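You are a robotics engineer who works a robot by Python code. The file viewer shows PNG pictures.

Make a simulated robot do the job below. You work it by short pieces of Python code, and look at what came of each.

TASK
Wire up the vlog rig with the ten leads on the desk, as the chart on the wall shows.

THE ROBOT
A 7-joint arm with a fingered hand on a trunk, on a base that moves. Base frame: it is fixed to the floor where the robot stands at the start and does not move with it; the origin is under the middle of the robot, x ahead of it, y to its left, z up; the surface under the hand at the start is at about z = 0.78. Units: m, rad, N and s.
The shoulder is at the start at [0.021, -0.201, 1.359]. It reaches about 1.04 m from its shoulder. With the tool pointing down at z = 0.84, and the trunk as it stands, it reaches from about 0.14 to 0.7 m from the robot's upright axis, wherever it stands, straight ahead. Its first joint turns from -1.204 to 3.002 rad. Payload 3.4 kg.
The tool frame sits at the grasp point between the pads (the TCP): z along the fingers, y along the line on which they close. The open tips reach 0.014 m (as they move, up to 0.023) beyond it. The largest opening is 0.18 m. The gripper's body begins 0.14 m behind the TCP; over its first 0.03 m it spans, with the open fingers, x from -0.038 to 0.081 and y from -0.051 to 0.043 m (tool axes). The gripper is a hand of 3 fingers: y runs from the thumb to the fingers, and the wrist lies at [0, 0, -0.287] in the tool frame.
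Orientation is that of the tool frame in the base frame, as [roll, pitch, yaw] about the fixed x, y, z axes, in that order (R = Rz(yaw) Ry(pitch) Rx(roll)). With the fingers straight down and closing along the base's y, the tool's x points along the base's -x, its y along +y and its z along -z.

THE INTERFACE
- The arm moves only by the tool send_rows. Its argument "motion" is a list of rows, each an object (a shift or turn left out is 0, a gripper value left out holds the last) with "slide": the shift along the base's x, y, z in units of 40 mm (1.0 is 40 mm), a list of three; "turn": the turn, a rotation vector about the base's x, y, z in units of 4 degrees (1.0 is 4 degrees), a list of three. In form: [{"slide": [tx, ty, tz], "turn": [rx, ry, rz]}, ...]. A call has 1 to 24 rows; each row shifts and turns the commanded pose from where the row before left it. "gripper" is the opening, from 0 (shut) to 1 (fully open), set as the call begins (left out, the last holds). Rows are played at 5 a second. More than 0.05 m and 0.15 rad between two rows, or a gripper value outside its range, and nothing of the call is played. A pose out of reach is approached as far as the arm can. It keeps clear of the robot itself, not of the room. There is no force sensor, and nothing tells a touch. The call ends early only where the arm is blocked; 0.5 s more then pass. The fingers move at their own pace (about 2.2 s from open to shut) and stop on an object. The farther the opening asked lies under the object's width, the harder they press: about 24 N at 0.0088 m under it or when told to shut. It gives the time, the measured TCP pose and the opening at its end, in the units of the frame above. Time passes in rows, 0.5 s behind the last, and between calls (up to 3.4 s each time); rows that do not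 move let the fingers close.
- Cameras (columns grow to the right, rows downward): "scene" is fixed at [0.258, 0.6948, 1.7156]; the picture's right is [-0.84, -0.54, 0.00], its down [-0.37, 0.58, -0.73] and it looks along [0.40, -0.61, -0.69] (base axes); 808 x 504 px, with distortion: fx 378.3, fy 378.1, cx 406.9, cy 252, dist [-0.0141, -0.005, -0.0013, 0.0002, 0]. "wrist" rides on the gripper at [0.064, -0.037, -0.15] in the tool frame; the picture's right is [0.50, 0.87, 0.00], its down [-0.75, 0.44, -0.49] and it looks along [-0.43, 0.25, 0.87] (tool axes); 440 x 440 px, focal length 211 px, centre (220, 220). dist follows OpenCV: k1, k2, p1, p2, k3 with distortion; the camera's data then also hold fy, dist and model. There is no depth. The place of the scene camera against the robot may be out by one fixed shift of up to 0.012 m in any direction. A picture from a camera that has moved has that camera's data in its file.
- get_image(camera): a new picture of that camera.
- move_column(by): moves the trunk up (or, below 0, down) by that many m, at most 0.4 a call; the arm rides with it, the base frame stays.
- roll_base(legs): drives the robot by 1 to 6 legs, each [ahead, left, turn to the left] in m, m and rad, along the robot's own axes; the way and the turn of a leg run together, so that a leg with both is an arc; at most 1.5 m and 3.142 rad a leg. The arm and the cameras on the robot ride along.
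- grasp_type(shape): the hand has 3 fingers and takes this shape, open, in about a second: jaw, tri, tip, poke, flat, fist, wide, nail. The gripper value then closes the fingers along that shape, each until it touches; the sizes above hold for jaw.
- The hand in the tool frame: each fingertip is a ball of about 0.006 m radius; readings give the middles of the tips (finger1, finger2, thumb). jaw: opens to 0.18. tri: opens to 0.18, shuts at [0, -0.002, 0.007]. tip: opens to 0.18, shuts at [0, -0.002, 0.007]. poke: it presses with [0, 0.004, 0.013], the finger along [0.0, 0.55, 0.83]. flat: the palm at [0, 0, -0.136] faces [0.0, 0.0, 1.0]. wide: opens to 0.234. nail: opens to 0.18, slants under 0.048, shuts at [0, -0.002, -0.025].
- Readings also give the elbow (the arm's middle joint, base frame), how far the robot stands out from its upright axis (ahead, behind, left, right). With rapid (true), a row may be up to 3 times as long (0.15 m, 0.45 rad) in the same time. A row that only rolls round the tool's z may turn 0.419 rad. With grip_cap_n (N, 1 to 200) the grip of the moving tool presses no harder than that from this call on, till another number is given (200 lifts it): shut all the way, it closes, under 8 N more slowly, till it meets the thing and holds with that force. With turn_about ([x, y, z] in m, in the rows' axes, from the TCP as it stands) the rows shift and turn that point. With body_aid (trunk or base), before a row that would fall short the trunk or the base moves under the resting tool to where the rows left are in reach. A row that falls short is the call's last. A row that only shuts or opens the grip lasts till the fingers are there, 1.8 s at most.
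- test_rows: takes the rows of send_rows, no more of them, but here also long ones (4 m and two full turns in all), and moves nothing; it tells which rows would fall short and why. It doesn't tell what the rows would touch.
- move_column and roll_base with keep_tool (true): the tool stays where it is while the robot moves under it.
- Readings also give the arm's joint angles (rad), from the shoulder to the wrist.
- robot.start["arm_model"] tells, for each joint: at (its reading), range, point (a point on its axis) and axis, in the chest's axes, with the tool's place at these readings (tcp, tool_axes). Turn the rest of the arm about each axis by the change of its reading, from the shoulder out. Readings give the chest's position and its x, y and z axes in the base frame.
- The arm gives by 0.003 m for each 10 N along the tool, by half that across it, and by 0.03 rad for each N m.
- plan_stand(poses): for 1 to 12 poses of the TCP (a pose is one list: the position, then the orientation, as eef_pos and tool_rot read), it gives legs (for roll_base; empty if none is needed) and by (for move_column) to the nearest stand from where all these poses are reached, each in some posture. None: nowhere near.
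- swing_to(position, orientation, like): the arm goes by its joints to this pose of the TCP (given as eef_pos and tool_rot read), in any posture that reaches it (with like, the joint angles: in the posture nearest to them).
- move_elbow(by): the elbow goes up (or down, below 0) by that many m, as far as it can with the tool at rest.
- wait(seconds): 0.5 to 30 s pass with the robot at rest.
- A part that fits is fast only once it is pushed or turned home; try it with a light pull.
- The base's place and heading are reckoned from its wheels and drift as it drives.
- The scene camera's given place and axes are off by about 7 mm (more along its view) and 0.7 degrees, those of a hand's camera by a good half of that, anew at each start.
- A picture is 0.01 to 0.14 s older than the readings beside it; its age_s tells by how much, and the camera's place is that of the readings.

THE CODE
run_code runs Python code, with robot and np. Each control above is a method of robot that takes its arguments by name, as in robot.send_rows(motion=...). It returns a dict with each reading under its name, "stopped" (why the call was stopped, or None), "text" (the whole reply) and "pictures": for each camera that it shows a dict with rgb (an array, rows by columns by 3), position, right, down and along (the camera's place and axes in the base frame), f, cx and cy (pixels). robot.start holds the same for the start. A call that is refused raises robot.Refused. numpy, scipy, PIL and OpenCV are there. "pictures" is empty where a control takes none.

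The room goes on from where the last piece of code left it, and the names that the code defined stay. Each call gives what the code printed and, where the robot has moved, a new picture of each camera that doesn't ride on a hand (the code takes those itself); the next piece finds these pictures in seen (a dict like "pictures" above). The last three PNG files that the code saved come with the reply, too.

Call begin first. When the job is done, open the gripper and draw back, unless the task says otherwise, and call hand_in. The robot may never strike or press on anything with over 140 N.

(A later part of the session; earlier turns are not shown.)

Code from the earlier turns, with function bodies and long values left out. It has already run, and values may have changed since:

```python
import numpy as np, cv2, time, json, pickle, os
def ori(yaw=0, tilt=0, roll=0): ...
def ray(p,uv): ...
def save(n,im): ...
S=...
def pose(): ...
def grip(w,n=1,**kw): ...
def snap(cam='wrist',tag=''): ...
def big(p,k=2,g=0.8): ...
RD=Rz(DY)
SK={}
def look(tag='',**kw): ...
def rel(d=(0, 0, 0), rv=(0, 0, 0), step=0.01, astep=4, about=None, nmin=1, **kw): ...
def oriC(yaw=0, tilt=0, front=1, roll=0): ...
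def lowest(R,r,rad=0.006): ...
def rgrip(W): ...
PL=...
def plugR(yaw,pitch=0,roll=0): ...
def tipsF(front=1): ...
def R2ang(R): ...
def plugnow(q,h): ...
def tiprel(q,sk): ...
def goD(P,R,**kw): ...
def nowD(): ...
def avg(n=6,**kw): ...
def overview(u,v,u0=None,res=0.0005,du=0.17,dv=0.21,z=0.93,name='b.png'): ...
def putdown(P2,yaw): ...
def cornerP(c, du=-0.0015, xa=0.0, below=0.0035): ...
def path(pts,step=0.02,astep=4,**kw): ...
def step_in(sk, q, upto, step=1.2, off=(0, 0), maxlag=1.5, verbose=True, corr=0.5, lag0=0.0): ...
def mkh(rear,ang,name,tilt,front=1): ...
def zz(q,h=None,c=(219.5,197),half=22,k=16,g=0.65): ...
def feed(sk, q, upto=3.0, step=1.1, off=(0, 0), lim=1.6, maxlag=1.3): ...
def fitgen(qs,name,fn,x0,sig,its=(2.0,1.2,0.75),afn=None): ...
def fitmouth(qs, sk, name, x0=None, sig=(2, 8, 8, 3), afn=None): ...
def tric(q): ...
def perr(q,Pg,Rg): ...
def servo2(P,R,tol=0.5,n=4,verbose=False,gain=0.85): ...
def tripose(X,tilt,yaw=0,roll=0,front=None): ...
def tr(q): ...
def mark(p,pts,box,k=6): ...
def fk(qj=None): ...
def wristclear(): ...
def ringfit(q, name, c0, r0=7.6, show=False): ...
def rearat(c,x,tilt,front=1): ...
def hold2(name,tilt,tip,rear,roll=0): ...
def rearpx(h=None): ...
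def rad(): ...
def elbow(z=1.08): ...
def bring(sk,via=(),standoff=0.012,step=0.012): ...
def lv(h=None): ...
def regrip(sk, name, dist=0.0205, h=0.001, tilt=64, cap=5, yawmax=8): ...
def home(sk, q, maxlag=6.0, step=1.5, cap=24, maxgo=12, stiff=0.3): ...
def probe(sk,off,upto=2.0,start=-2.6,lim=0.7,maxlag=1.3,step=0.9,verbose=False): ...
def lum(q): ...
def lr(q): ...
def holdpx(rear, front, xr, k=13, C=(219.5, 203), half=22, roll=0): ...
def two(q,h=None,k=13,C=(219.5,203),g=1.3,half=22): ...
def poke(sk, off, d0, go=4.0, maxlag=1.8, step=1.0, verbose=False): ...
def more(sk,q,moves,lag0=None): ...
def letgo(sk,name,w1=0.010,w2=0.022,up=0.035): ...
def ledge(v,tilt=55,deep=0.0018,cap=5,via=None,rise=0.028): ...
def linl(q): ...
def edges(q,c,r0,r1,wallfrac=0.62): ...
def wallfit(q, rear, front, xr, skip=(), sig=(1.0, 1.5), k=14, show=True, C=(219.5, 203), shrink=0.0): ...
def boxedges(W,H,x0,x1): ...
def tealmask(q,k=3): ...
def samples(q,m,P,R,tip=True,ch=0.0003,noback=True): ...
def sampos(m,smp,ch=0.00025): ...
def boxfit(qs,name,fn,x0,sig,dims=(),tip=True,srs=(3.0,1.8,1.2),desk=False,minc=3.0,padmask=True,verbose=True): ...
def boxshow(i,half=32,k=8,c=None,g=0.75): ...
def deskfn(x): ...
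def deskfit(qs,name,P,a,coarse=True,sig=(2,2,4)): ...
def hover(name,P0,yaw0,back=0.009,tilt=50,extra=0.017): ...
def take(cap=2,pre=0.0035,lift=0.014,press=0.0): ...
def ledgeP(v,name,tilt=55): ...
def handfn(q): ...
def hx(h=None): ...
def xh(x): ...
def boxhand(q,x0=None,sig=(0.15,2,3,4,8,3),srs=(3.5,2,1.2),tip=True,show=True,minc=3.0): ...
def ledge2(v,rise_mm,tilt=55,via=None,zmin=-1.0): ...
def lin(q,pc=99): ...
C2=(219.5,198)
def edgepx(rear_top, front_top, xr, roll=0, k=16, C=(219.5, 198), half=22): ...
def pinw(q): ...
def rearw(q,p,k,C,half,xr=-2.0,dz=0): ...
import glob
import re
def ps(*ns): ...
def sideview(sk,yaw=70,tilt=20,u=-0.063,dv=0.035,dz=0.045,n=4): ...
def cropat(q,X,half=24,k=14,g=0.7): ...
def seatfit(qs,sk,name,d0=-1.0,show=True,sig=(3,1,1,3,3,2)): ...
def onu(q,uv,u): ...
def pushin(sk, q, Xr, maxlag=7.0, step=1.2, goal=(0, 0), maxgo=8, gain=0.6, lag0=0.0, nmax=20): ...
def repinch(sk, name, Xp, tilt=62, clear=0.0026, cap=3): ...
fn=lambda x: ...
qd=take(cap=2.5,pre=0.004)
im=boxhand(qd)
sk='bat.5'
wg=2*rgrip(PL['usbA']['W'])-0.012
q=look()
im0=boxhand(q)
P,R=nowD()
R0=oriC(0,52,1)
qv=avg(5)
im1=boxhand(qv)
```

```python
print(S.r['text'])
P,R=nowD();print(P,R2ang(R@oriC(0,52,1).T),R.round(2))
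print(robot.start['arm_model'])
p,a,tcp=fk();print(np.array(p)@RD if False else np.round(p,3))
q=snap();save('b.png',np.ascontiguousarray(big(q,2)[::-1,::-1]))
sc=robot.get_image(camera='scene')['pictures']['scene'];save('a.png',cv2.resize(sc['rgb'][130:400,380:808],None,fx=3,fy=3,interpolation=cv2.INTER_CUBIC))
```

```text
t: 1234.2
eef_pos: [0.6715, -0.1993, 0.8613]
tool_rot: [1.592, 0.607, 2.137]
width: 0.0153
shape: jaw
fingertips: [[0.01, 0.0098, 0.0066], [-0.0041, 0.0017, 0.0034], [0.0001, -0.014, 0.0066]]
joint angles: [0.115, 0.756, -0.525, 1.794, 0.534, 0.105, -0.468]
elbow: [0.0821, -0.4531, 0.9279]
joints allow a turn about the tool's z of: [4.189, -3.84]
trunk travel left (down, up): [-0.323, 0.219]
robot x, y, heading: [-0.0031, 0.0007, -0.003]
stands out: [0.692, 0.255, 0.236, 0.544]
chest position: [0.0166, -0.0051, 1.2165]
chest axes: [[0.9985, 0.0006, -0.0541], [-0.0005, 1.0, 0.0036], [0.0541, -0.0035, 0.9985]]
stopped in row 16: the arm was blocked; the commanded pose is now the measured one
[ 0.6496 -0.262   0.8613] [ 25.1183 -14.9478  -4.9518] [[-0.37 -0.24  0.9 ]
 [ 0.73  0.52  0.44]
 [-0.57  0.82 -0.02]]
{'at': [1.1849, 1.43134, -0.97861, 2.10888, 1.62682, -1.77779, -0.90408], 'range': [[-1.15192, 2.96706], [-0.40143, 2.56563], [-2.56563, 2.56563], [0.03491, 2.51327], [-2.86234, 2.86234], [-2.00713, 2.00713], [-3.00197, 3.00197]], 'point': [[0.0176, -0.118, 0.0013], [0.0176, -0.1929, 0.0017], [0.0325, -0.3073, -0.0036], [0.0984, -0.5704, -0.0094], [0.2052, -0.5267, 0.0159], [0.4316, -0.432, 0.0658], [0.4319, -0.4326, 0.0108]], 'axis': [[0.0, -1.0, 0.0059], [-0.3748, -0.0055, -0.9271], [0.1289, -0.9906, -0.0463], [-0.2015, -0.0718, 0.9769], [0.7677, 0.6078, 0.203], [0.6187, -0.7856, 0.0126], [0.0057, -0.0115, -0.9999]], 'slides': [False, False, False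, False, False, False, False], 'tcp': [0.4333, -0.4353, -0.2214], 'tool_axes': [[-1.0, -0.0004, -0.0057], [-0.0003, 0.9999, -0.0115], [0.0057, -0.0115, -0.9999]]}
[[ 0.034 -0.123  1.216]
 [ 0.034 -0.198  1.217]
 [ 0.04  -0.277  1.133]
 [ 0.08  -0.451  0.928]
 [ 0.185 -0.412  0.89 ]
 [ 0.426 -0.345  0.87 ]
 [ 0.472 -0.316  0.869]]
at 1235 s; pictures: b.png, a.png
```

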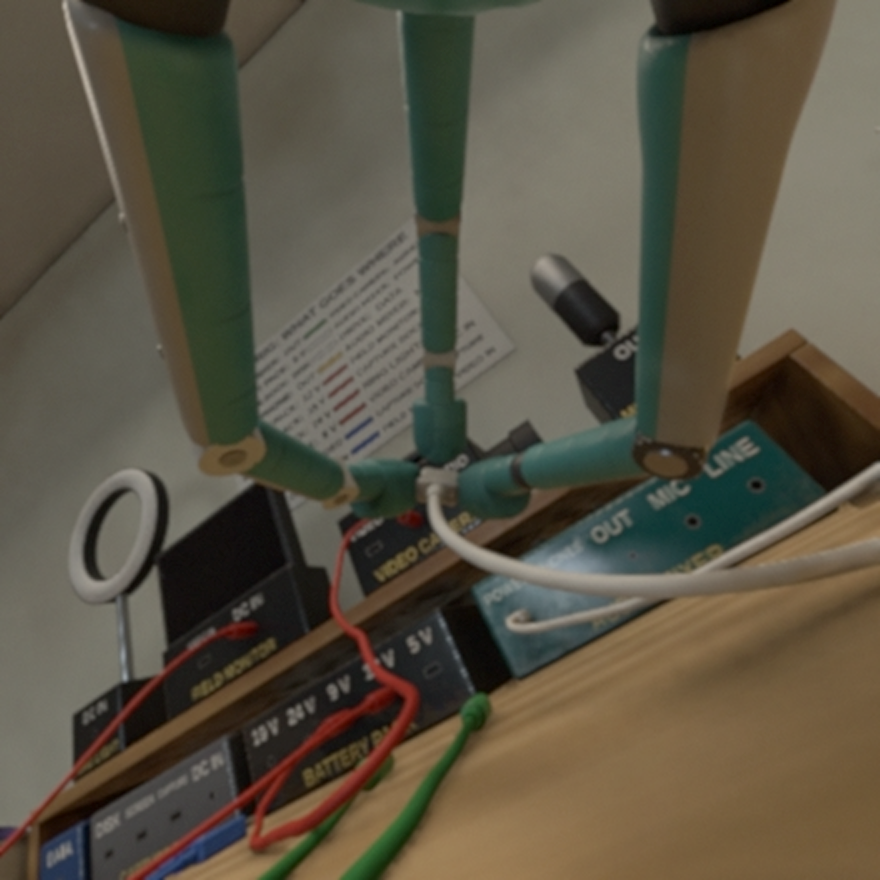

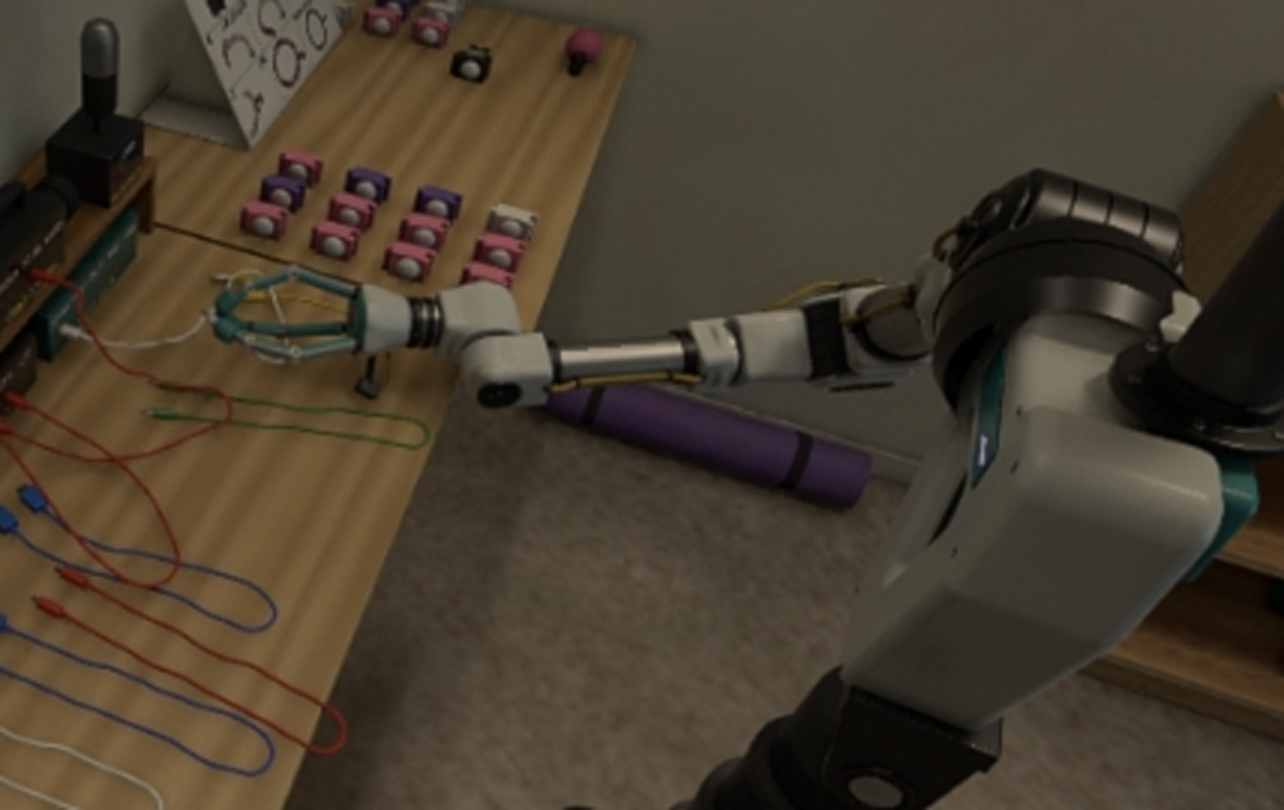

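```python
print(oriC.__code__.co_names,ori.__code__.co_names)
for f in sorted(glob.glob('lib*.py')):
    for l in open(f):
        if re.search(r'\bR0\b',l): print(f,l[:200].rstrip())
import types,builtins
used={}
def names(c):
    s=set(c.co_names)
    for k in c.co_consts:
        if isinstance(k,types.CodeType): s|=names(k)
    return s
import dis
def gl(c):
    s={i.argval for i in dis.get_instructions(c) if i.opname in('LOAD_GLOBAL','LOAD_NAME')}
    for k in c.co_consts:
        if isinstance(k,types.CodeType): s|=gl(k)
    return s
for k,v in list(globals().items()):
    if isinstance(v,types.FunctionType) and v.__globals__ is globals():
        for nme in gl(v.__code__):
            if nme in globals() and not isinstance(globals()[nme],(types.FunctionType,types.ModuleType,type)): used.setdefault(nme,[]).append(k)
for k,v in used.items(): print(k,type(globals()[k]).__name__,v[:6])
```

```text
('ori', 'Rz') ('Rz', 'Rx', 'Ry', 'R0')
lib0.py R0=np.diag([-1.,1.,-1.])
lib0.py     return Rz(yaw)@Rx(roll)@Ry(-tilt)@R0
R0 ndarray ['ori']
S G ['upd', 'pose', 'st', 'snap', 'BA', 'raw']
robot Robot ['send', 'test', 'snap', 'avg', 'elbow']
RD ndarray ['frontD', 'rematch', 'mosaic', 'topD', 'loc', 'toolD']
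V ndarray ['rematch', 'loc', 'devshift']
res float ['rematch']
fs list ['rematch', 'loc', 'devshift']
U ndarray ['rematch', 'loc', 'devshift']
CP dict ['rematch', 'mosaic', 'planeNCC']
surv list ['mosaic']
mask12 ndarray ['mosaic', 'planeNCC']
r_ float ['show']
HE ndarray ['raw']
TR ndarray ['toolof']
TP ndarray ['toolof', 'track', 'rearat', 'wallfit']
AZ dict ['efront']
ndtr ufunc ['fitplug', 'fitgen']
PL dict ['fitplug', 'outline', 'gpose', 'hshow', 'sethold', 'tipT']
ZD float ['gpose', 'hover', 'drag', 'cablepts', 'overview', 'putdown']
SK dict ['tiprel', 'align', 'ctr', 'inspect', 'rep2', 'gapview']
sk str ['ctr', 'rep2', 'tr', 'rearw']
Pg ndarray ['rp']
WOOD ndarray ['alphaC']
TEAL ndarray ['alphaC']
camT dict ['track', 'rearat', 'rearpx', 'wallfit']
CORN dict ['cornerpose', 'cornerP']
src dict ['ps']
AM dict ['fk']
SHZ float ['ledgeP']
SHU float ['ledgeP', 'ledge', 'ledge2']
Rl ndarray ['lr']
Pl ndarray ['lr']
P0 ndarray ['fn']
at 1235 s; pictures: none, as the robot has not moved
```

```python
R0=np.diag([-1.,1.,-1.])
code='''
_PROT={k:globals()[k] for k in ('R0','RD','V','fs','U','HE','TR','TP','PL','ZD','SK','camT','AM','SHZ','SHU','C','C2','S')}
_PROTF={k:v for k,v in globals().items() if isinstance(v,types.FunctionType) and k in ('ori','oriC','Rx','Ry','Rz','rel','look','path','goto','gotoD','goD','okD','nowD','toolD','proj','ray','grip','snap','avg','tr','tric','fk','loc','raw','mkrows','upd','pose','top','tri','ring','parts','feat','gray','hp','corr','match','patch','save','big','gam','zz','lin','lum','two','more','home','poke','align','bring','take','hover','test','hit')}
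def guard():
    bad=[k for k,v in list(_PROT.items())+list(_PROTF.items()) if globals()[k] is not v]
    for k in bad: globals()[k]=_PROT.get(k,_PROTF.get(k))
    assert not bad,('overwritten, now restored: ',bad)
if '_send0' not in globals(): _send0=send
def lowest(P,R):
    # lowest height (m) of the hand camera's middle over the desk, for a tool pose in the base frame
    return (P+R@np.array([0.064,-0.037,-0.15]))[2]-ZD
def send(rows,**kw):
    guard();P,R=pose()[:2];P=np.array(P,float);R=np.array(R,float);lo0=lowest(P,R)
    ab=R.T@np.array(kw['turn_about']) if 'turn_about' in kw else np.zeros(3)
    for r in rows:
        A=P+R@ab+np.array(r.get('slide',[0,0,0]))*0.04;R=Rot.from_rotvec(np.array(r.get('turn',[0,0,0]))*4.0,degrees=True).as_matrix()@R;P=A-R@ab
        assert lowest(P,R)>min(0.026,lo0-0.002),('camera too low',lowest(P,R))
    return _send0(rows,**kw)
'''
ps('send','pose','mkrows','loc')
```

```text
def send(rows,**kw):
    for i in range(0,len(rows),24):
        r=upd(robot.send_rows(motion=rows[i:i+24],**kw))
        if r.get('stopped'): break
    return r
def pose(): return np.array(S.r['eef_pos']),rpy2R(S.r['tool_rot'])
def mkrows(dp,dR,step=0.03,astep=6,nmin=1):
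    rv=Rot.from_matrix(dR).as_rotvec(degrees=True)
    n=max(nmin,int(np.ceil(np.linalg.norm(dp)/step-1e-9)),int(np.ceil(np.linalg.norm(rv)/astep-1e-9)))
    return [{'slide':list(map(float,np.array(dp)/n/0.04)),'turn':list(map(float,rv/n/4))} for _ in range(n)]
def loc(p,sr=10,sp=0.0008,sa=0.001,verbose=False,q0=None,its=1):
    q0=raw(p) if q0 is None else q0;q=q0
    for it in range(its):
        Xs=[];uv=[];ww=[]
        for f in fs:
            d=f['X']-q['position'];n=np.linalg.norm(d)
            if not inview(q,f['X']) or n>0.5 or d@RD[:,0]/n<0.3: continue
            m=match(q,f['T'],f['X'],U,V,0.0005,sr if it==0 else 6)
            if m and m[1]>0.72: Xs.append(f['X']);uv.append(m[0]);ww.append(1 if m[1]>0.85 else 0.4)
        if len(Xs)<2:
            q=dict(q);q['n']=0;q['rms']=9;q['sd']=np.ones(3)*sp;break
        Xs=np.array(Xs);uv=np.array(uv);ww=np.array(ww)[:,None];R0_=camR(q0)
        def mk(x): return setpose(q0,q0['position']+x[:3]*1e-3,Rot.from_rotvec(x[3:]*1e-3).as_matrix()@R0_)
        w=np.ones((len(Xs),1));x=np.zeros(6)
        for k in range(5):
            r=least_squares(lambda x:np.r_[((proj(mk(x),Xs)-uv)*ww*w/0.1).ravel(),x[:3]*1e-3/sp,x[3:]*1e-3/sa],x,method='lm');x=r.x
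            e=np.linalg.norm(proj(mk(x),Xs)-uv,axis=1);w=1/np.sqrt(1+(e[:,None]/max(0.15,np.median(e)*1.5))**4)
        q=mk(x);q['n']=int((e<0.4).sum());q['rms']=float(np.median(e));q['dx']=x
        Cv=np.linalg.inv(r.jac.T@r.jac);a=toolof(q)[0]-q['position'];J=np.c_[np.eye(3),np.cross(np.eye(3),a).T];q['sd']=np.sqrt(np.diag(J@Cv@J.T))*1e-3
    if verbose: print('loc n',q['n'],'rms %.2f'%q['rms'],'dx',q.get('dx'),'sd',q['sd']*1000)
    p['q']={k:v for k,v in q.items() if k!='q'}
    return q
at 1235 s; pictures: none, as the robot has not moved
```

```python
open('lib14.py','w').write(code);exec(code)
print('cam height',lowest(*pose()))
rel([0,0,0.02]);Pn,Rn=nowD()
goD(Pn+[0,0,-0.01],oriC(15,52,1),step=0.01,astep=3)
print(S.r['text']);q=look(verbose=True);print(tipsF(),wristclear())
save('b.png',np.ascontiguousarray(big(q,2)[::-1,::-1]))
```

```text
cam height 0.015722613710388744
t: 1239.3
eef_pos: [0.671, -0.2024, 0.8791]
tool_rot: [2.578, 0.742, 2.751]
width: 0.0153
shape: jaw
fingertips: [[0.0098, 0.0104, 0.0071], [-0.0081, 0.0045, 0.006], [0.0001, -0.014, 0.0066]]
joint angles: [0.489, 0.887, -0.716, 2.1, 0.482, -0.962, -0.429]
elbow: [0.1668, -0.4846, 0.99]
joints allow a turn about the tool's z of: [4.712, -3.84]
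trunk travel left (down, up): [-0.323, 0.219]
robot x, y, heading: [-0.0029, 0.0006, -0.003]
stands out: [0.69, 0.255, 0.236, 0.576]
chest position: [0.02, -0.0059, 1.2167]
chest axes: [[0.9984, 0.0002, -0.056], [0.0001, 1.0, 0.0046], [0.056, -0.0046, 0.9984]]
loc n 13 rms 0.11 dx [ 0.1617  0.7084 -0.2112 -0.5274 -0.1296  0.3329] sd [0.1889 0.1836 0.1952]
[[-3.3, -13.9, 7.1], [9.3, 0.2, 6.0], [-7.1, 12.1, 6.6]] (195, 0.45)
at 1239 s; pictures: scene, b.png
```

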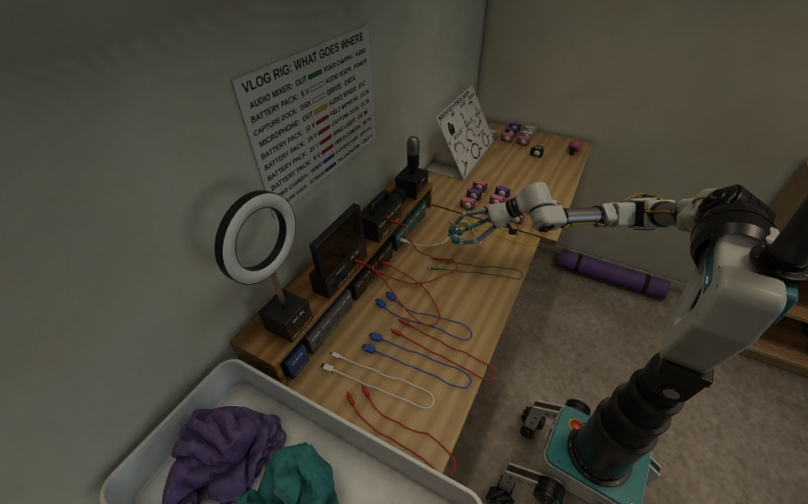

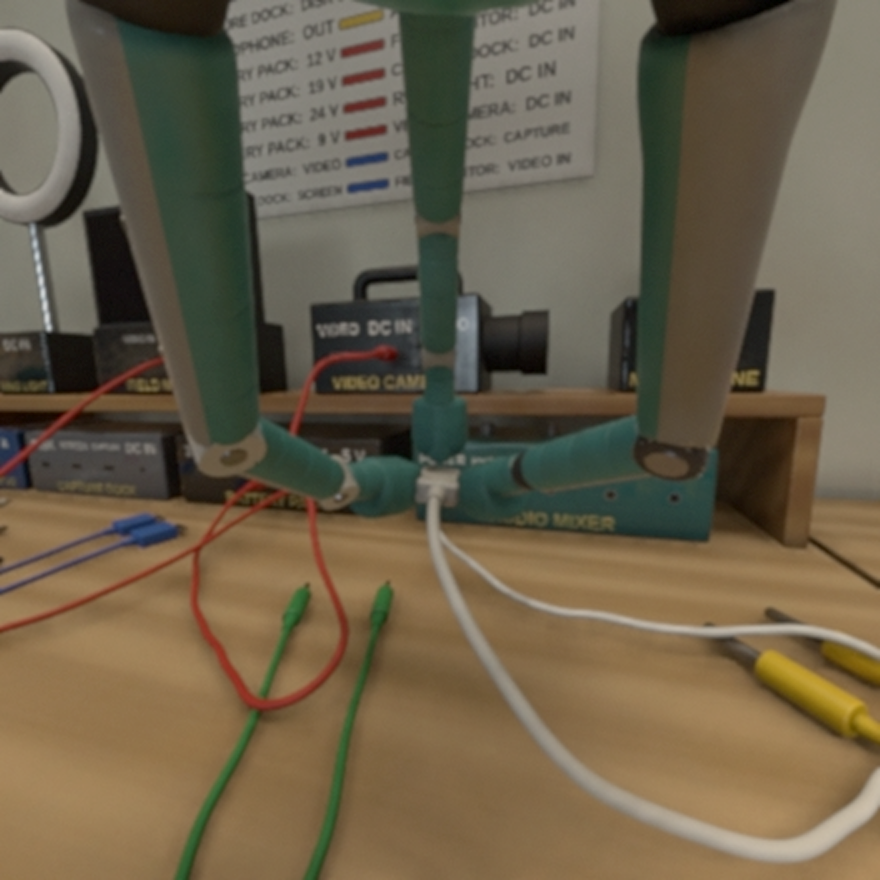

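```python
Rw=oriC(0,52,1);elbow()
path([(np.array([0.645,-0.19,0.868]),Rw),(np.array([0.66,-0.12,0.865]),Rw),(np.array([0.73,-0.118,0.842]),Rw),(np.array([0.765,-0.131,0.832]),Rw)],step=0.014)
qv=avg(5);print(tipsF(),S.r['width'],wristclear());im1=boxhand(qv,x0=np.array([21,-1,-11,-6,3,5.]))
save('a.png',np.hstack([im1,zz(qv,None,c=C2,k=10,half=22)]));save('b.png',np.ascontiguousarray(big(qv,2)[::-1,::-1]))
```

```text
[[-3.3, -13.9, 7.1], [9.3, 0.2, 6.0], [-7.1, 12.1, 6.6]] 0.0153 (123, 0.78)
   tip [29.88 -0.76 -8.01] rear [ -3.67   1.13 -13.16] ang [-3.22  8.7   6.04] n 67
at 1246 s; pictures: scene, a.png, b.png
```

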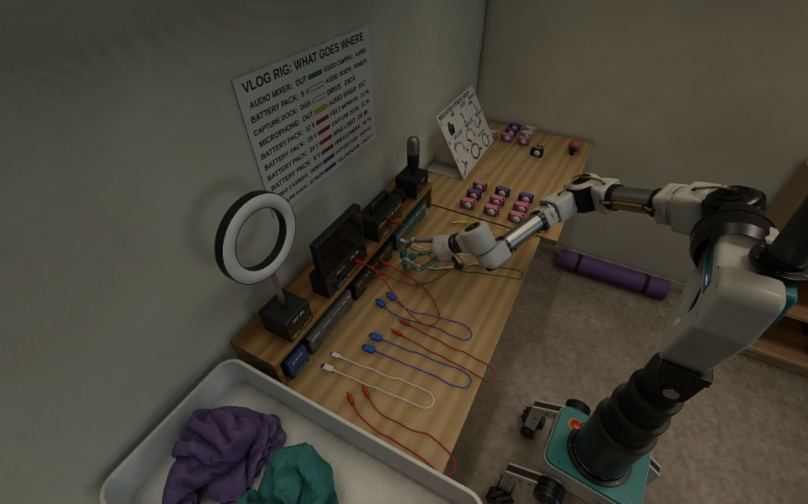

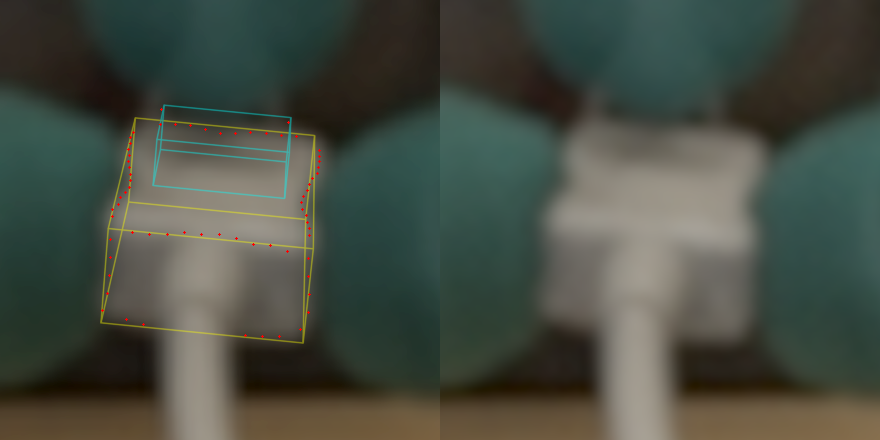

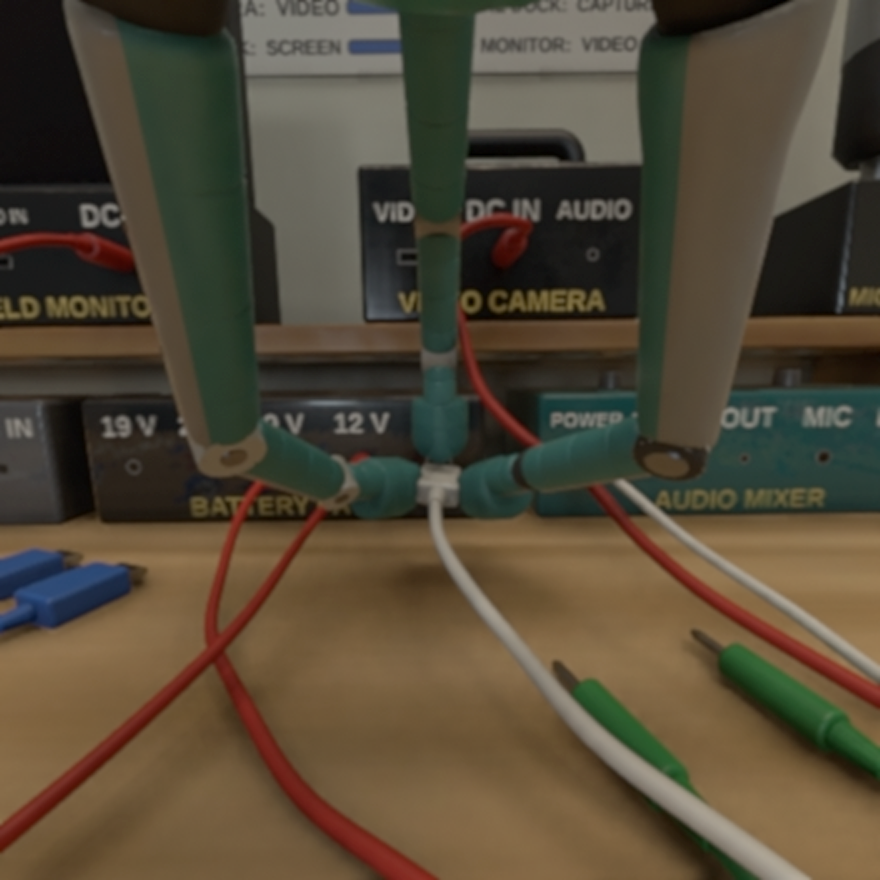

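```python
qv=bring(sk,standoff=0.006,step=0.008);im1=boxhand(qv);print(wristclear())
save('a.png',np.hstack([im1,zz(qv,None,c=C2,k=10,half=22)]));save('b.png',np.ascontiguousarray(big(qv,2)[::-1,::-1]))
```

```text
at [array([-6.89, -2.37,  0.39]), array([ 0.  ,  0.17, -0.03])] [[-3.3, -13.9, 7.1], [9.3, 0.2, 6.0], [-7.1, 12.1, 6.6]] 0.0153
   tip [29.85 -1.2  -7.63] rear [ -3.55   1.07 -13.52] ang [-3.9   9.98  4.88] n 65
(157, 0.67)
at 1248 s; pictures: scene, a.png, b.png
```

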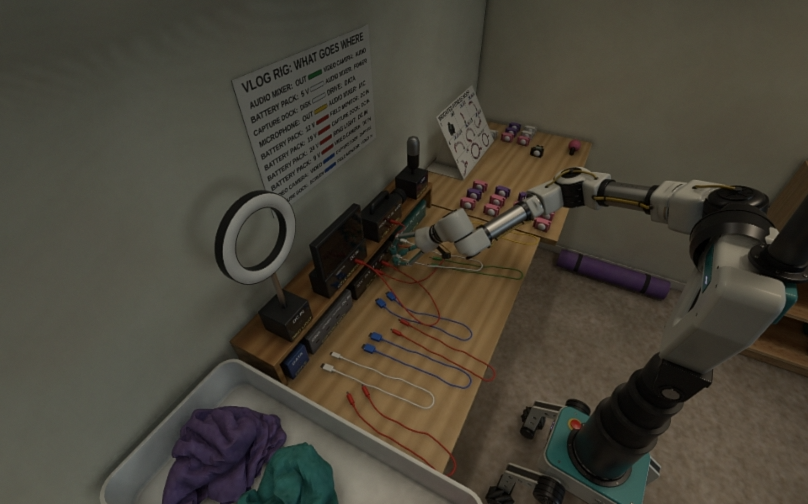

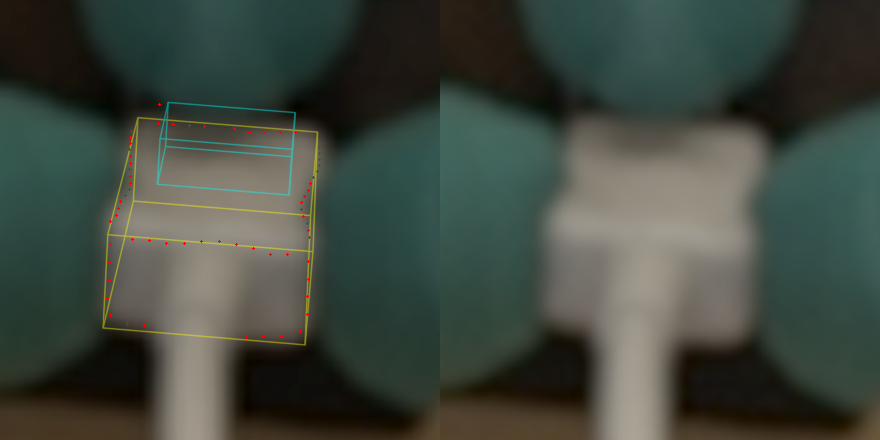

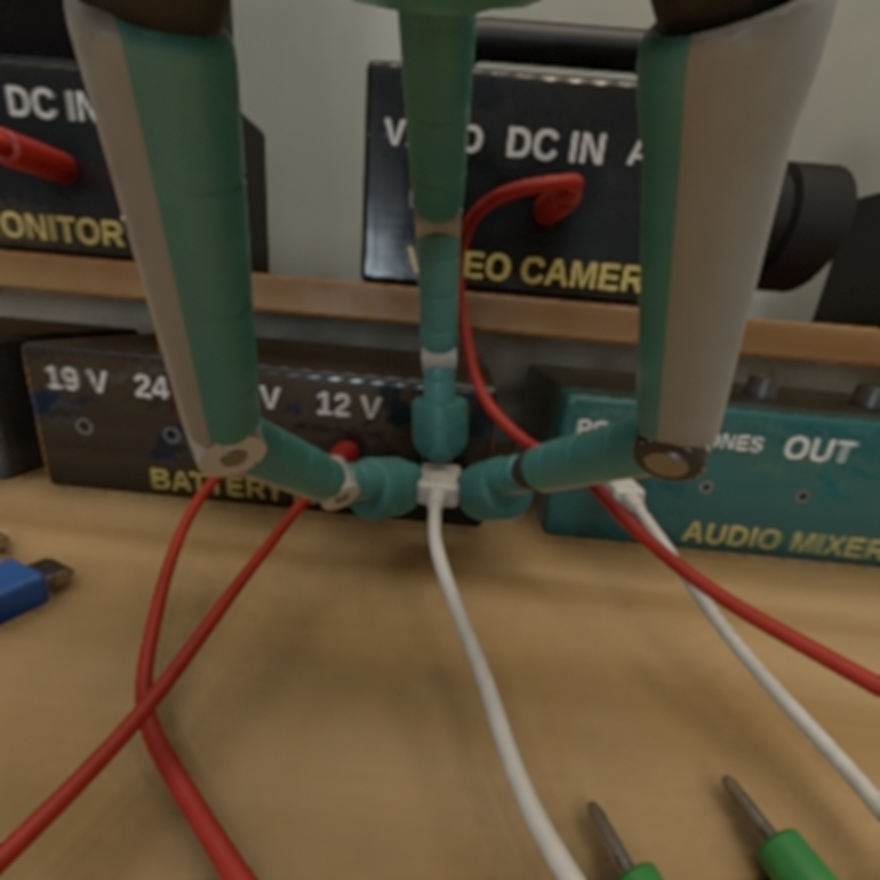

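```python
S.lag=0;S.ang=(0,0,0)
q,d=poke(sk,(0,0.3),-3.0,go=9.0,maxlag=1.8)
qv=avg(3);h_old=S.h;im1=boxhand(qv);print(tiprel(qv,sk),tipsF())
save('a.png',np.hstack([zz(S.pq[0],None,c=C2,k=10,half=22),im1,zz(qv,None,c=C2,k=10,half=22)]))
```

```text
poke (0, 0.3) -> [ 3.45 -0.15 -0.53] lag 2.66 -2.5/0.6(0.0,-0.1) -1.0/0.1(0.1,-0.1) -0.2/0.3(0.1,-0.2) 0.2/0.9(0.1,-0.1) 1.4/0.8(0.2,-0.3) 2.5/0.6(-0.0,-0.4) 3.0/1.1(0.4,-0.4) 3.5/1.6(0.9,-0.4) 3.4/2.7(0.8,-0.4)
   tip [29.9  -1.07 -8.95] rear [ -3.66   1.72 -13.63] ang [-4.75  7.93  2.31] n 56
(array([ 3.2623, -0.1264, -1.8339]), array([-0.9887, -1.9183, -2.8292])) [[-3.3, -13.9, 7.1], [2.7, 0.5, 4.1], [-6.1, 11.5, 6.6]]
at 1254 s; pictures: scene, a.png
```

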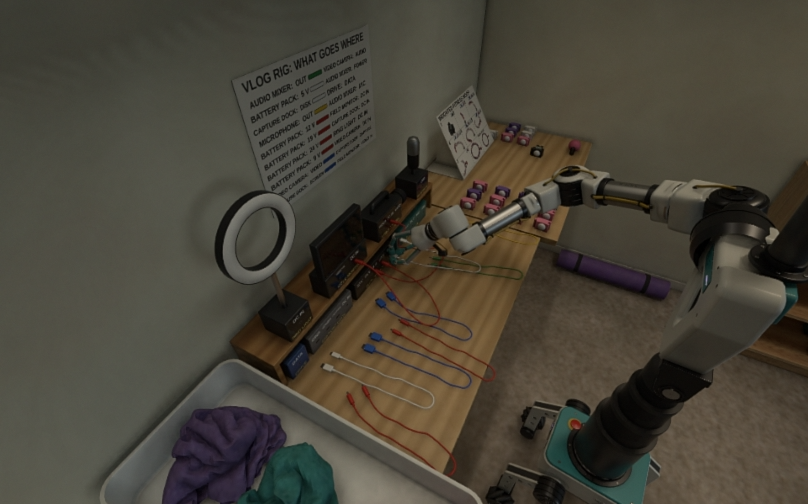

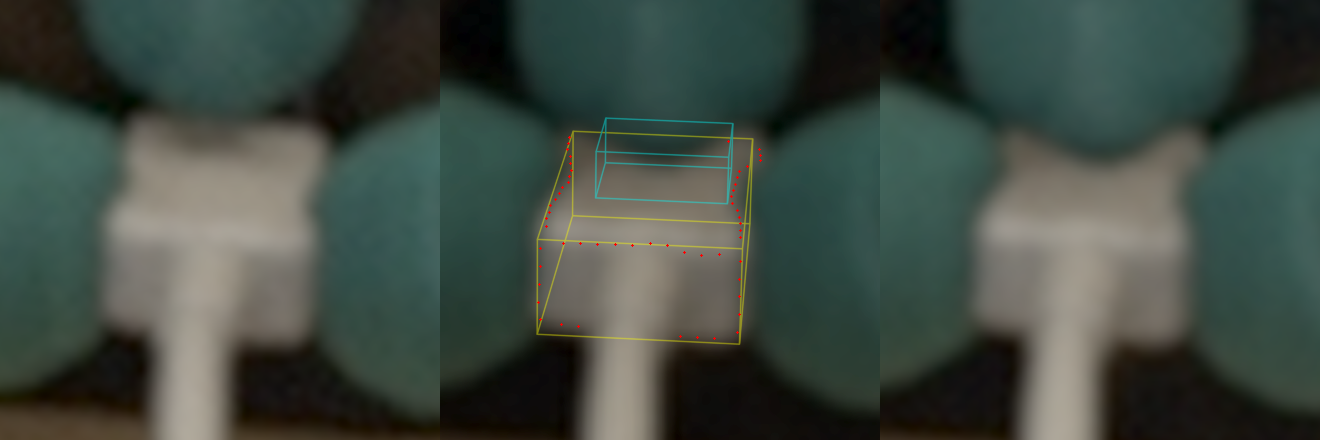

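```python
lag0=S.lag
grip(wg-0.009,n=3,grip_cap_n=20);q2=avg(3);print(tipsF(),S.r['width'])
im1=boxhand(q2);Pp,ap=plugnow(q2,S.h);Xr=Pp-plugR(*ap)[:,0]*PL['usbA']['L'];print('rear',(Xr-SK[sk])*1000,tiprel(q2,sk))
q=pushin(sk,q2,Xr,maxlag=6.5,goal=(0,0.3),lag0=lag0-0.3,maxgo=10.5)
print(tipsF());save('a.png',np.hstack([im1,zz(q2,None,c=C2,k=10,half=22),zz(q,None,c=C2,k=10,half=22)]))
```

```text
[[-3.3, -13.9, 7.1], [2.7, 0.5, 4.1], [-6.1, 11.5, 6.6]] 0.0127
   tip [ 29.99  -0.01 -12.36] rear [ -3.94   1.7  -13.7 ] ang [-2.89  2.25 -0.16] n 83
rear [-30.884   -0.0195  -1.0229] (array([ 2.8003,  0.2277, -5.6387]), array([ 0.4205, -7.8026, -5.0194]))
   rear [-30.14   0.     0.37] lag 2.81 adv 0.74 [0.03 0.01 0.99] 0.0126 15
   rear [-28.71  -0.2   -0.23] lag 2.58 adv 1.43 [-0.57 -0.51  0.96] 0.0138 15
   rear [-27.82   0.59   0.76] lag 2.89 adv 0.89 [-0.13 -0.51  0.98] 0.0132 14
   rear [-25.57  -0.97  -0.75] lag 1.84 adv 2.25 [-0.66 -2.1   0.95] 0.0135 13
   SNAP
   rear [-24.4   -0.52  -0.48] lag 1.87 adv 1.17 [-0.7  -2.55  0.94] 0.0126 14
   rear [-23.07  -0.45  -0.52] lag 1.75 adv 1.32 [-0.58 -2.79  0.93] 0.0126 14
   rear [-22.18  -0.46  -0.79] lag 2.05 adv 0.89 [-0.78 -3.4   0.93] 0.0123 14
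   rear [-21.56   0.16  -0.21] lag 2.63 adv 0.62 [-0.51 -3.    0.91] 0.0128 14
   rear [-20.79   0.4   -0.69] lag 3.06 adv 0.77 [-0.33 -3.95  0.92] 0.0109 14
   rear [-20.57   0.81   3.01] lag 4.04 adv 0.22 [nan nan nan] 0.0104 14
[[-7.2, -14.3, 8.2], [2.5, 0.9, 4.3], [-6.4, 12.1, 6.9]]
at 1263 s; pictures: scene, a.png
```

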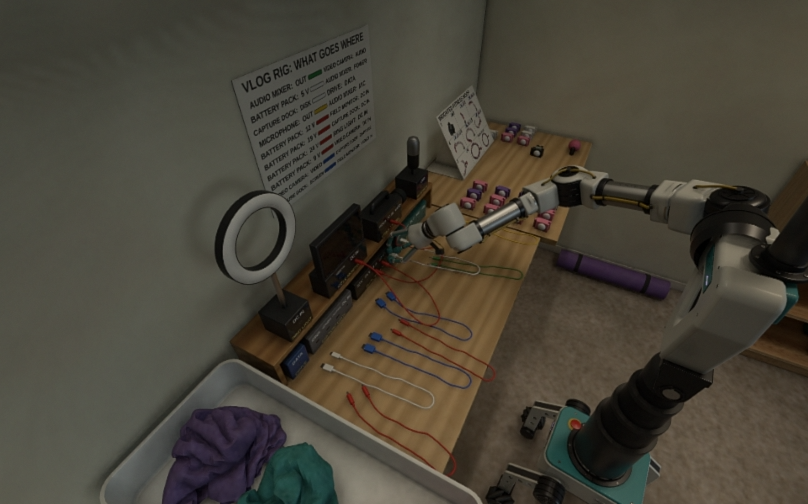

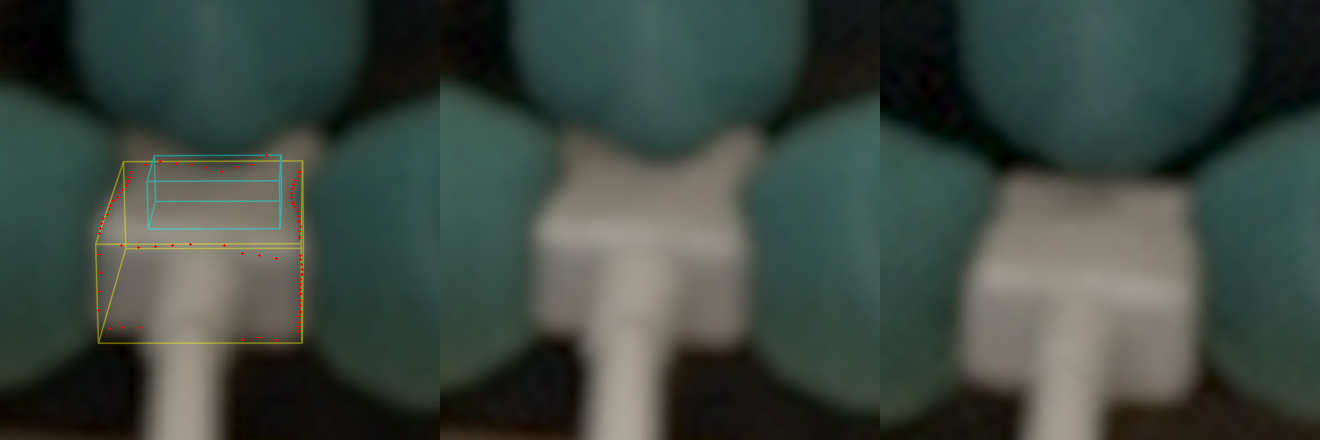

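```python
qv=avg(4);tr(qv)
def rearx(q,sk,p,k=10,Cc=(219.5,198),half=22,dz=0.0):
    # p: a point read in the upright zoom; returns where its ray meets the height of the socket's axis + dz
    n=2*half*k;uv=np.array([Cc[0]-half+(n-1-p[0])/k,Cc[1]-half+(n-1-p[1])/k]);d=RD.T@ray(q,uv);o=RD.T@q['position']
    return (o+d*(SK[sk][2]+dz-o[2])/d[2]-SK[sk])*1000
print('rear top',rearx(qv,sk,(200,283),dz=0.0041),'front top',rearx(qv,sk,(212,176),dz=0.0041),'rear bottom',rearx(qv,sk,(195,390),dz=-0.0041))
print('before: rear top',rearx(q2,sk,(203,238),dz=0.0041),'front top',rearx(q2,sk,(222,130),dz=0.0041),'rear bottom',rearx(q2,sk,(200,342),dz=-0.0041))
save('a.png',np.hstack([zz(x,None,c=C2,k=6,half=24) for x in S.pl[0:11:2]]));save('b.png',np.ascontiguousarray(big(qv,2)[::-1,::-1]))
```

```text
c [-9.9  0.4 11.1] [  3.1 -10.1  -4.3] [[-7.2, -14.3, 8.2], [2.5, 0.9, 4.3], [-6.4, 12.1, 6.9]] 0.0104 14
rear top [-20.9405   0.7413   4.1   ] front top [0.4135 1.1248 4.1   ] rear bottom [-23.2572   0.4783  -4.1   ]
before: rear top [-31.5367  -0.0948   4.1   ] front top [-9.0086 -0.2584  4.1   ] rear bottom [-33.1533  -0.4797  -4.1   ]
at 1263 s; pictures: a.png, b.png
```

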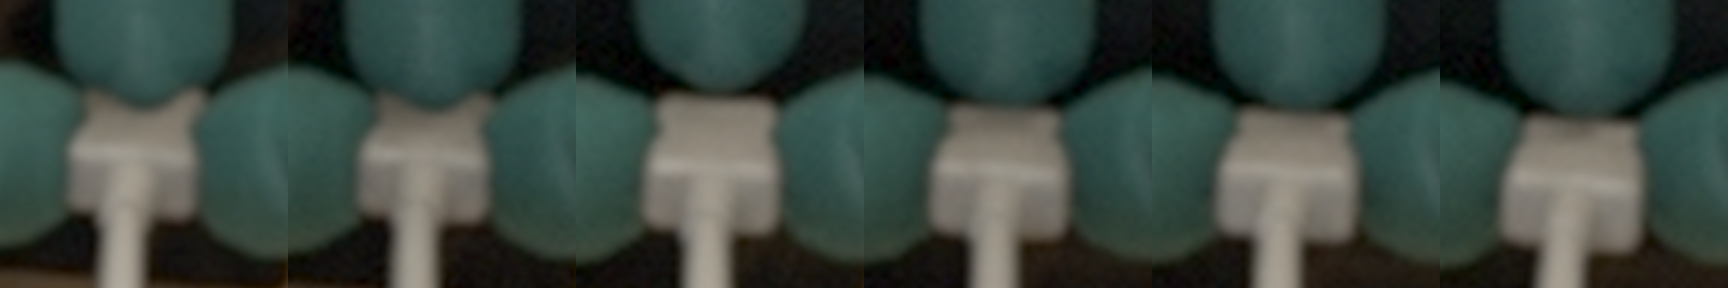

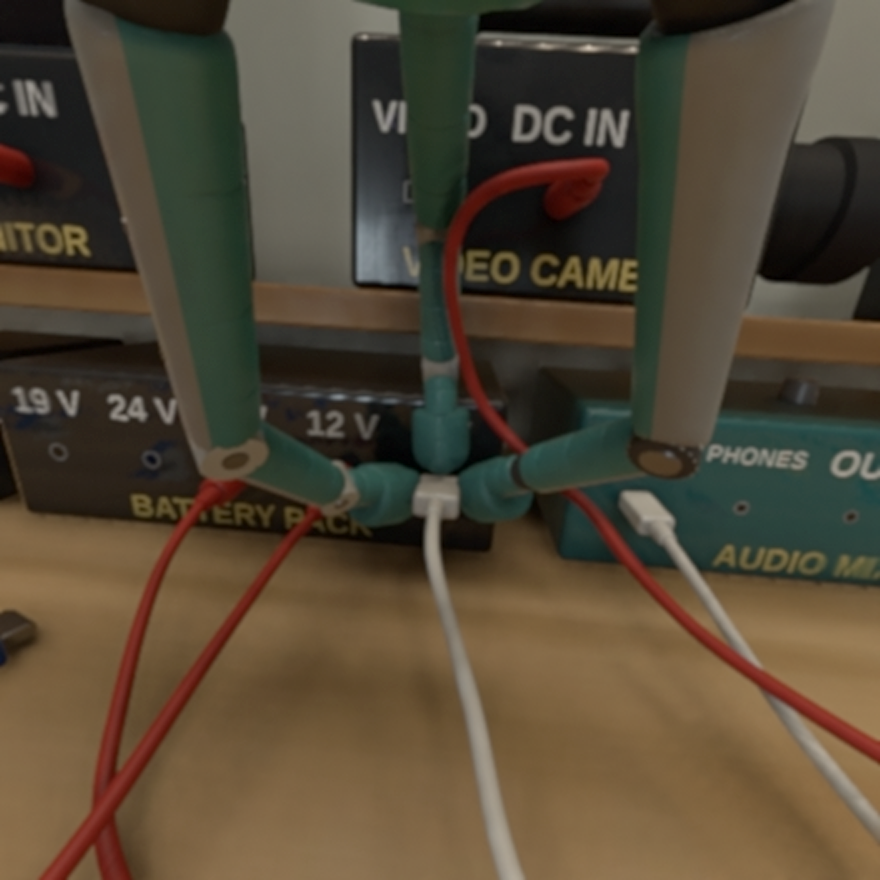

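```python
letgo(sk,'usbA',w1=0.005,w2=0.012)
qs1=sideview(sk,0,12,u=-0.048,dv=0,dz=0.042)
y=seatfit([qs1],sk,'usbA',d0=-0.5,sig=(3,0.3,0.02,1.5,1.5,2))
save('a.png',np.hstack([cv2.resize(np.ascontiguousarray(big(qs1,2)[::-1,::-1]),(672,672)),cropat(qs1,SK[sk]+[-0.008,0,0])]))
```

```text
boxfit [ 0.02  0.25  0.    0.31  1.88 -0.36] {} sd [0.53 0.38 0.02 1.11 1.39 1.98] n 41 med 0.87
at 1273 s; pictures: scene, b.png, a.png
```

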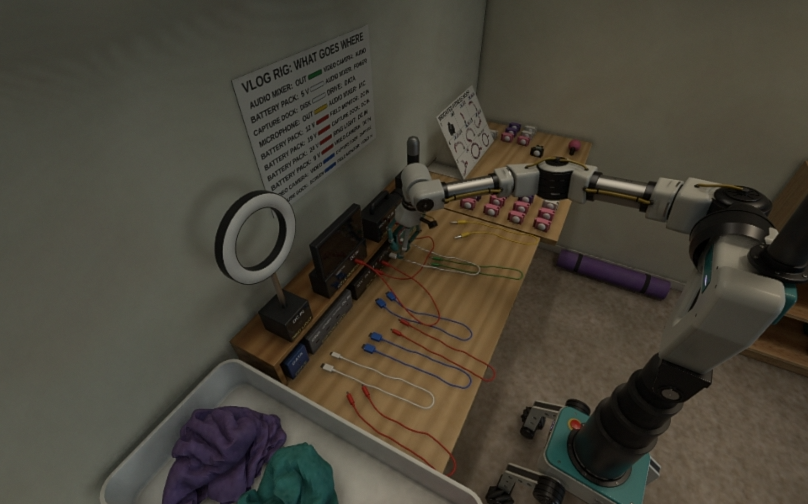

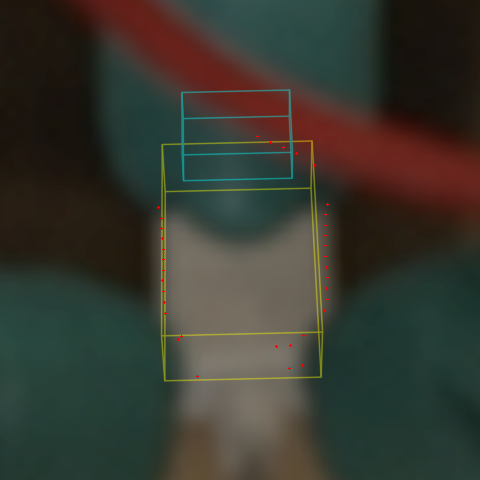

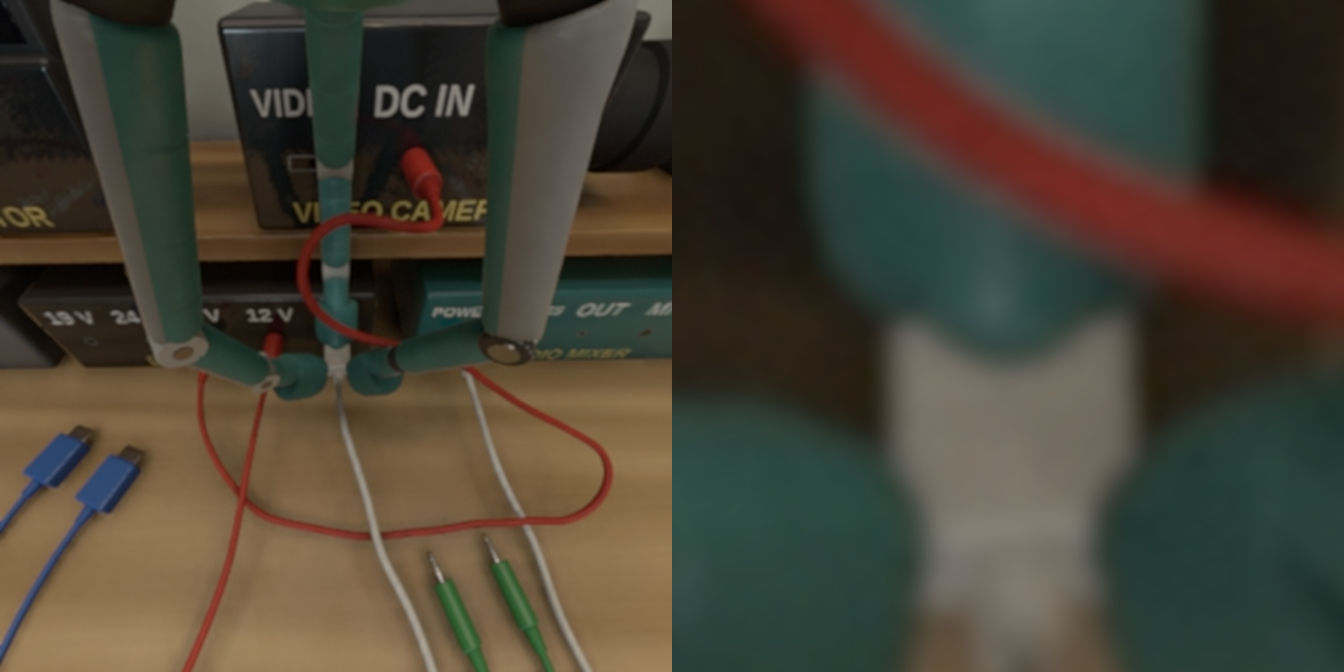

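```python
grip(0.045,n=2)
rel([-0.05,0.01,0.0],step=0.012);qa=look()
rel([-0.0,0.0,0.03],step=0.012);qs1=avg(4)
y=seatfit([qa,qs1],sk,'usbA',d0=-0.5,sig=(3,0.3,0.1,1.5,1.5,2))
save('a.png',np.hstack([cv2.resize(np.ascontiguousarray(big(qs1,2)[::-1,::-1]),(672,672)),cropat(qs1,SK[sk]+[-0.008,0,0])]))
```

```text
boxfit [-2.66 -0.21 -0.    0.19 -7.85 17.6 ] {} sd [0.44 0.18 0.1  0.67 1.24 2.1 ] n 76 med 0.72
at 1277 s; pictures: scene, b.png, a.png
```

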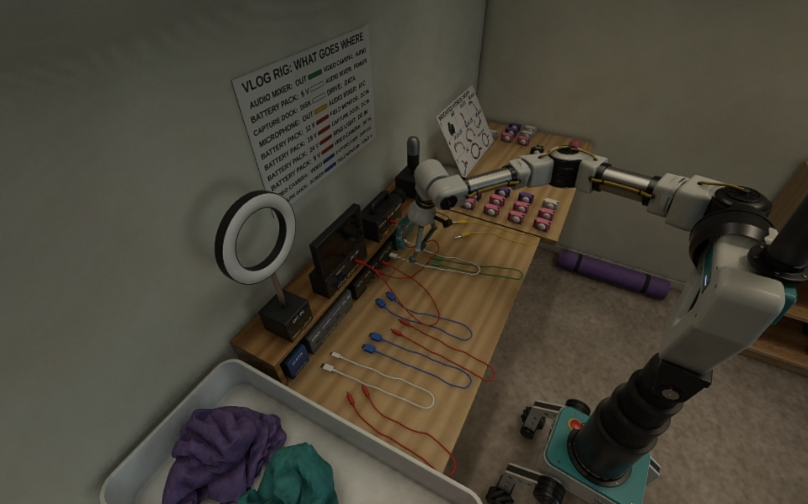

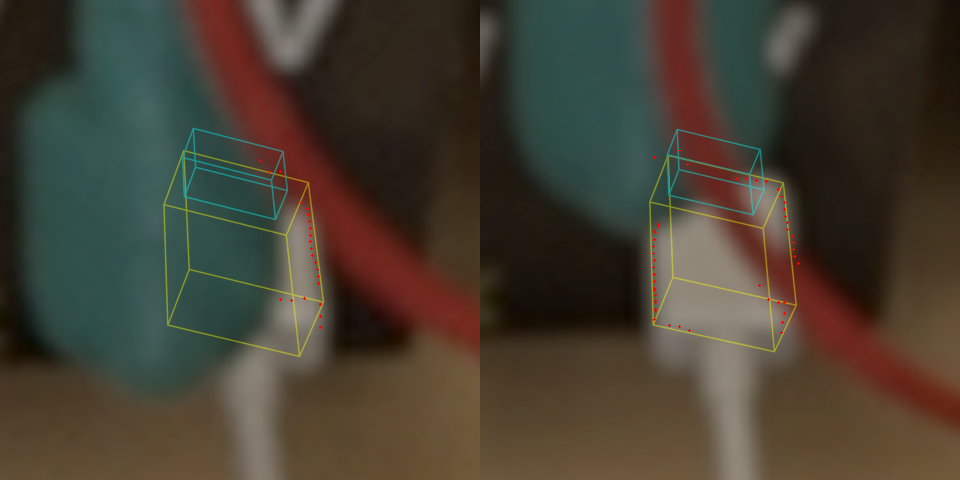

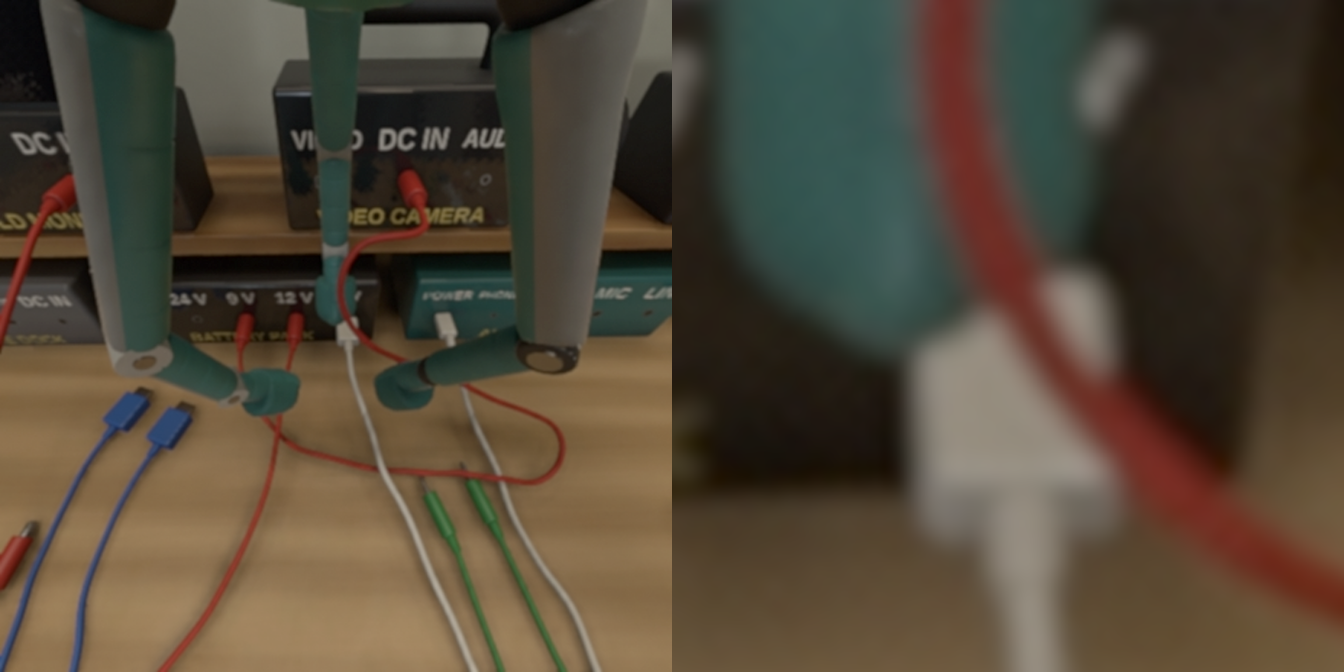

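```python
rel([0.0,0.035,0.0],step=0.01);qa=avg(3)
rel([-0.03,0.0,0.0],step=0.01);qb=avg(3)
save('a.png',np.hstack([cv2.resize(np.ascontiguousarray(big(x,2)[::-1,::-1]),(672,672)) for x in (qa,qb)]))
y=seatfit([qa,qb],sk,'usbA',d0=-0.5,sig=(3,0.3,0.1,1.5,1.5,1))
```

```text
boxfit [-14.07   1.37   9.21  -0.57  -1.01  -6.71] {} sd [1.4  0.28 1.29 0.46 0.99 1.09] n 165 med 0.72
at 1279 s; pictures: scene, a.png, b.png
```

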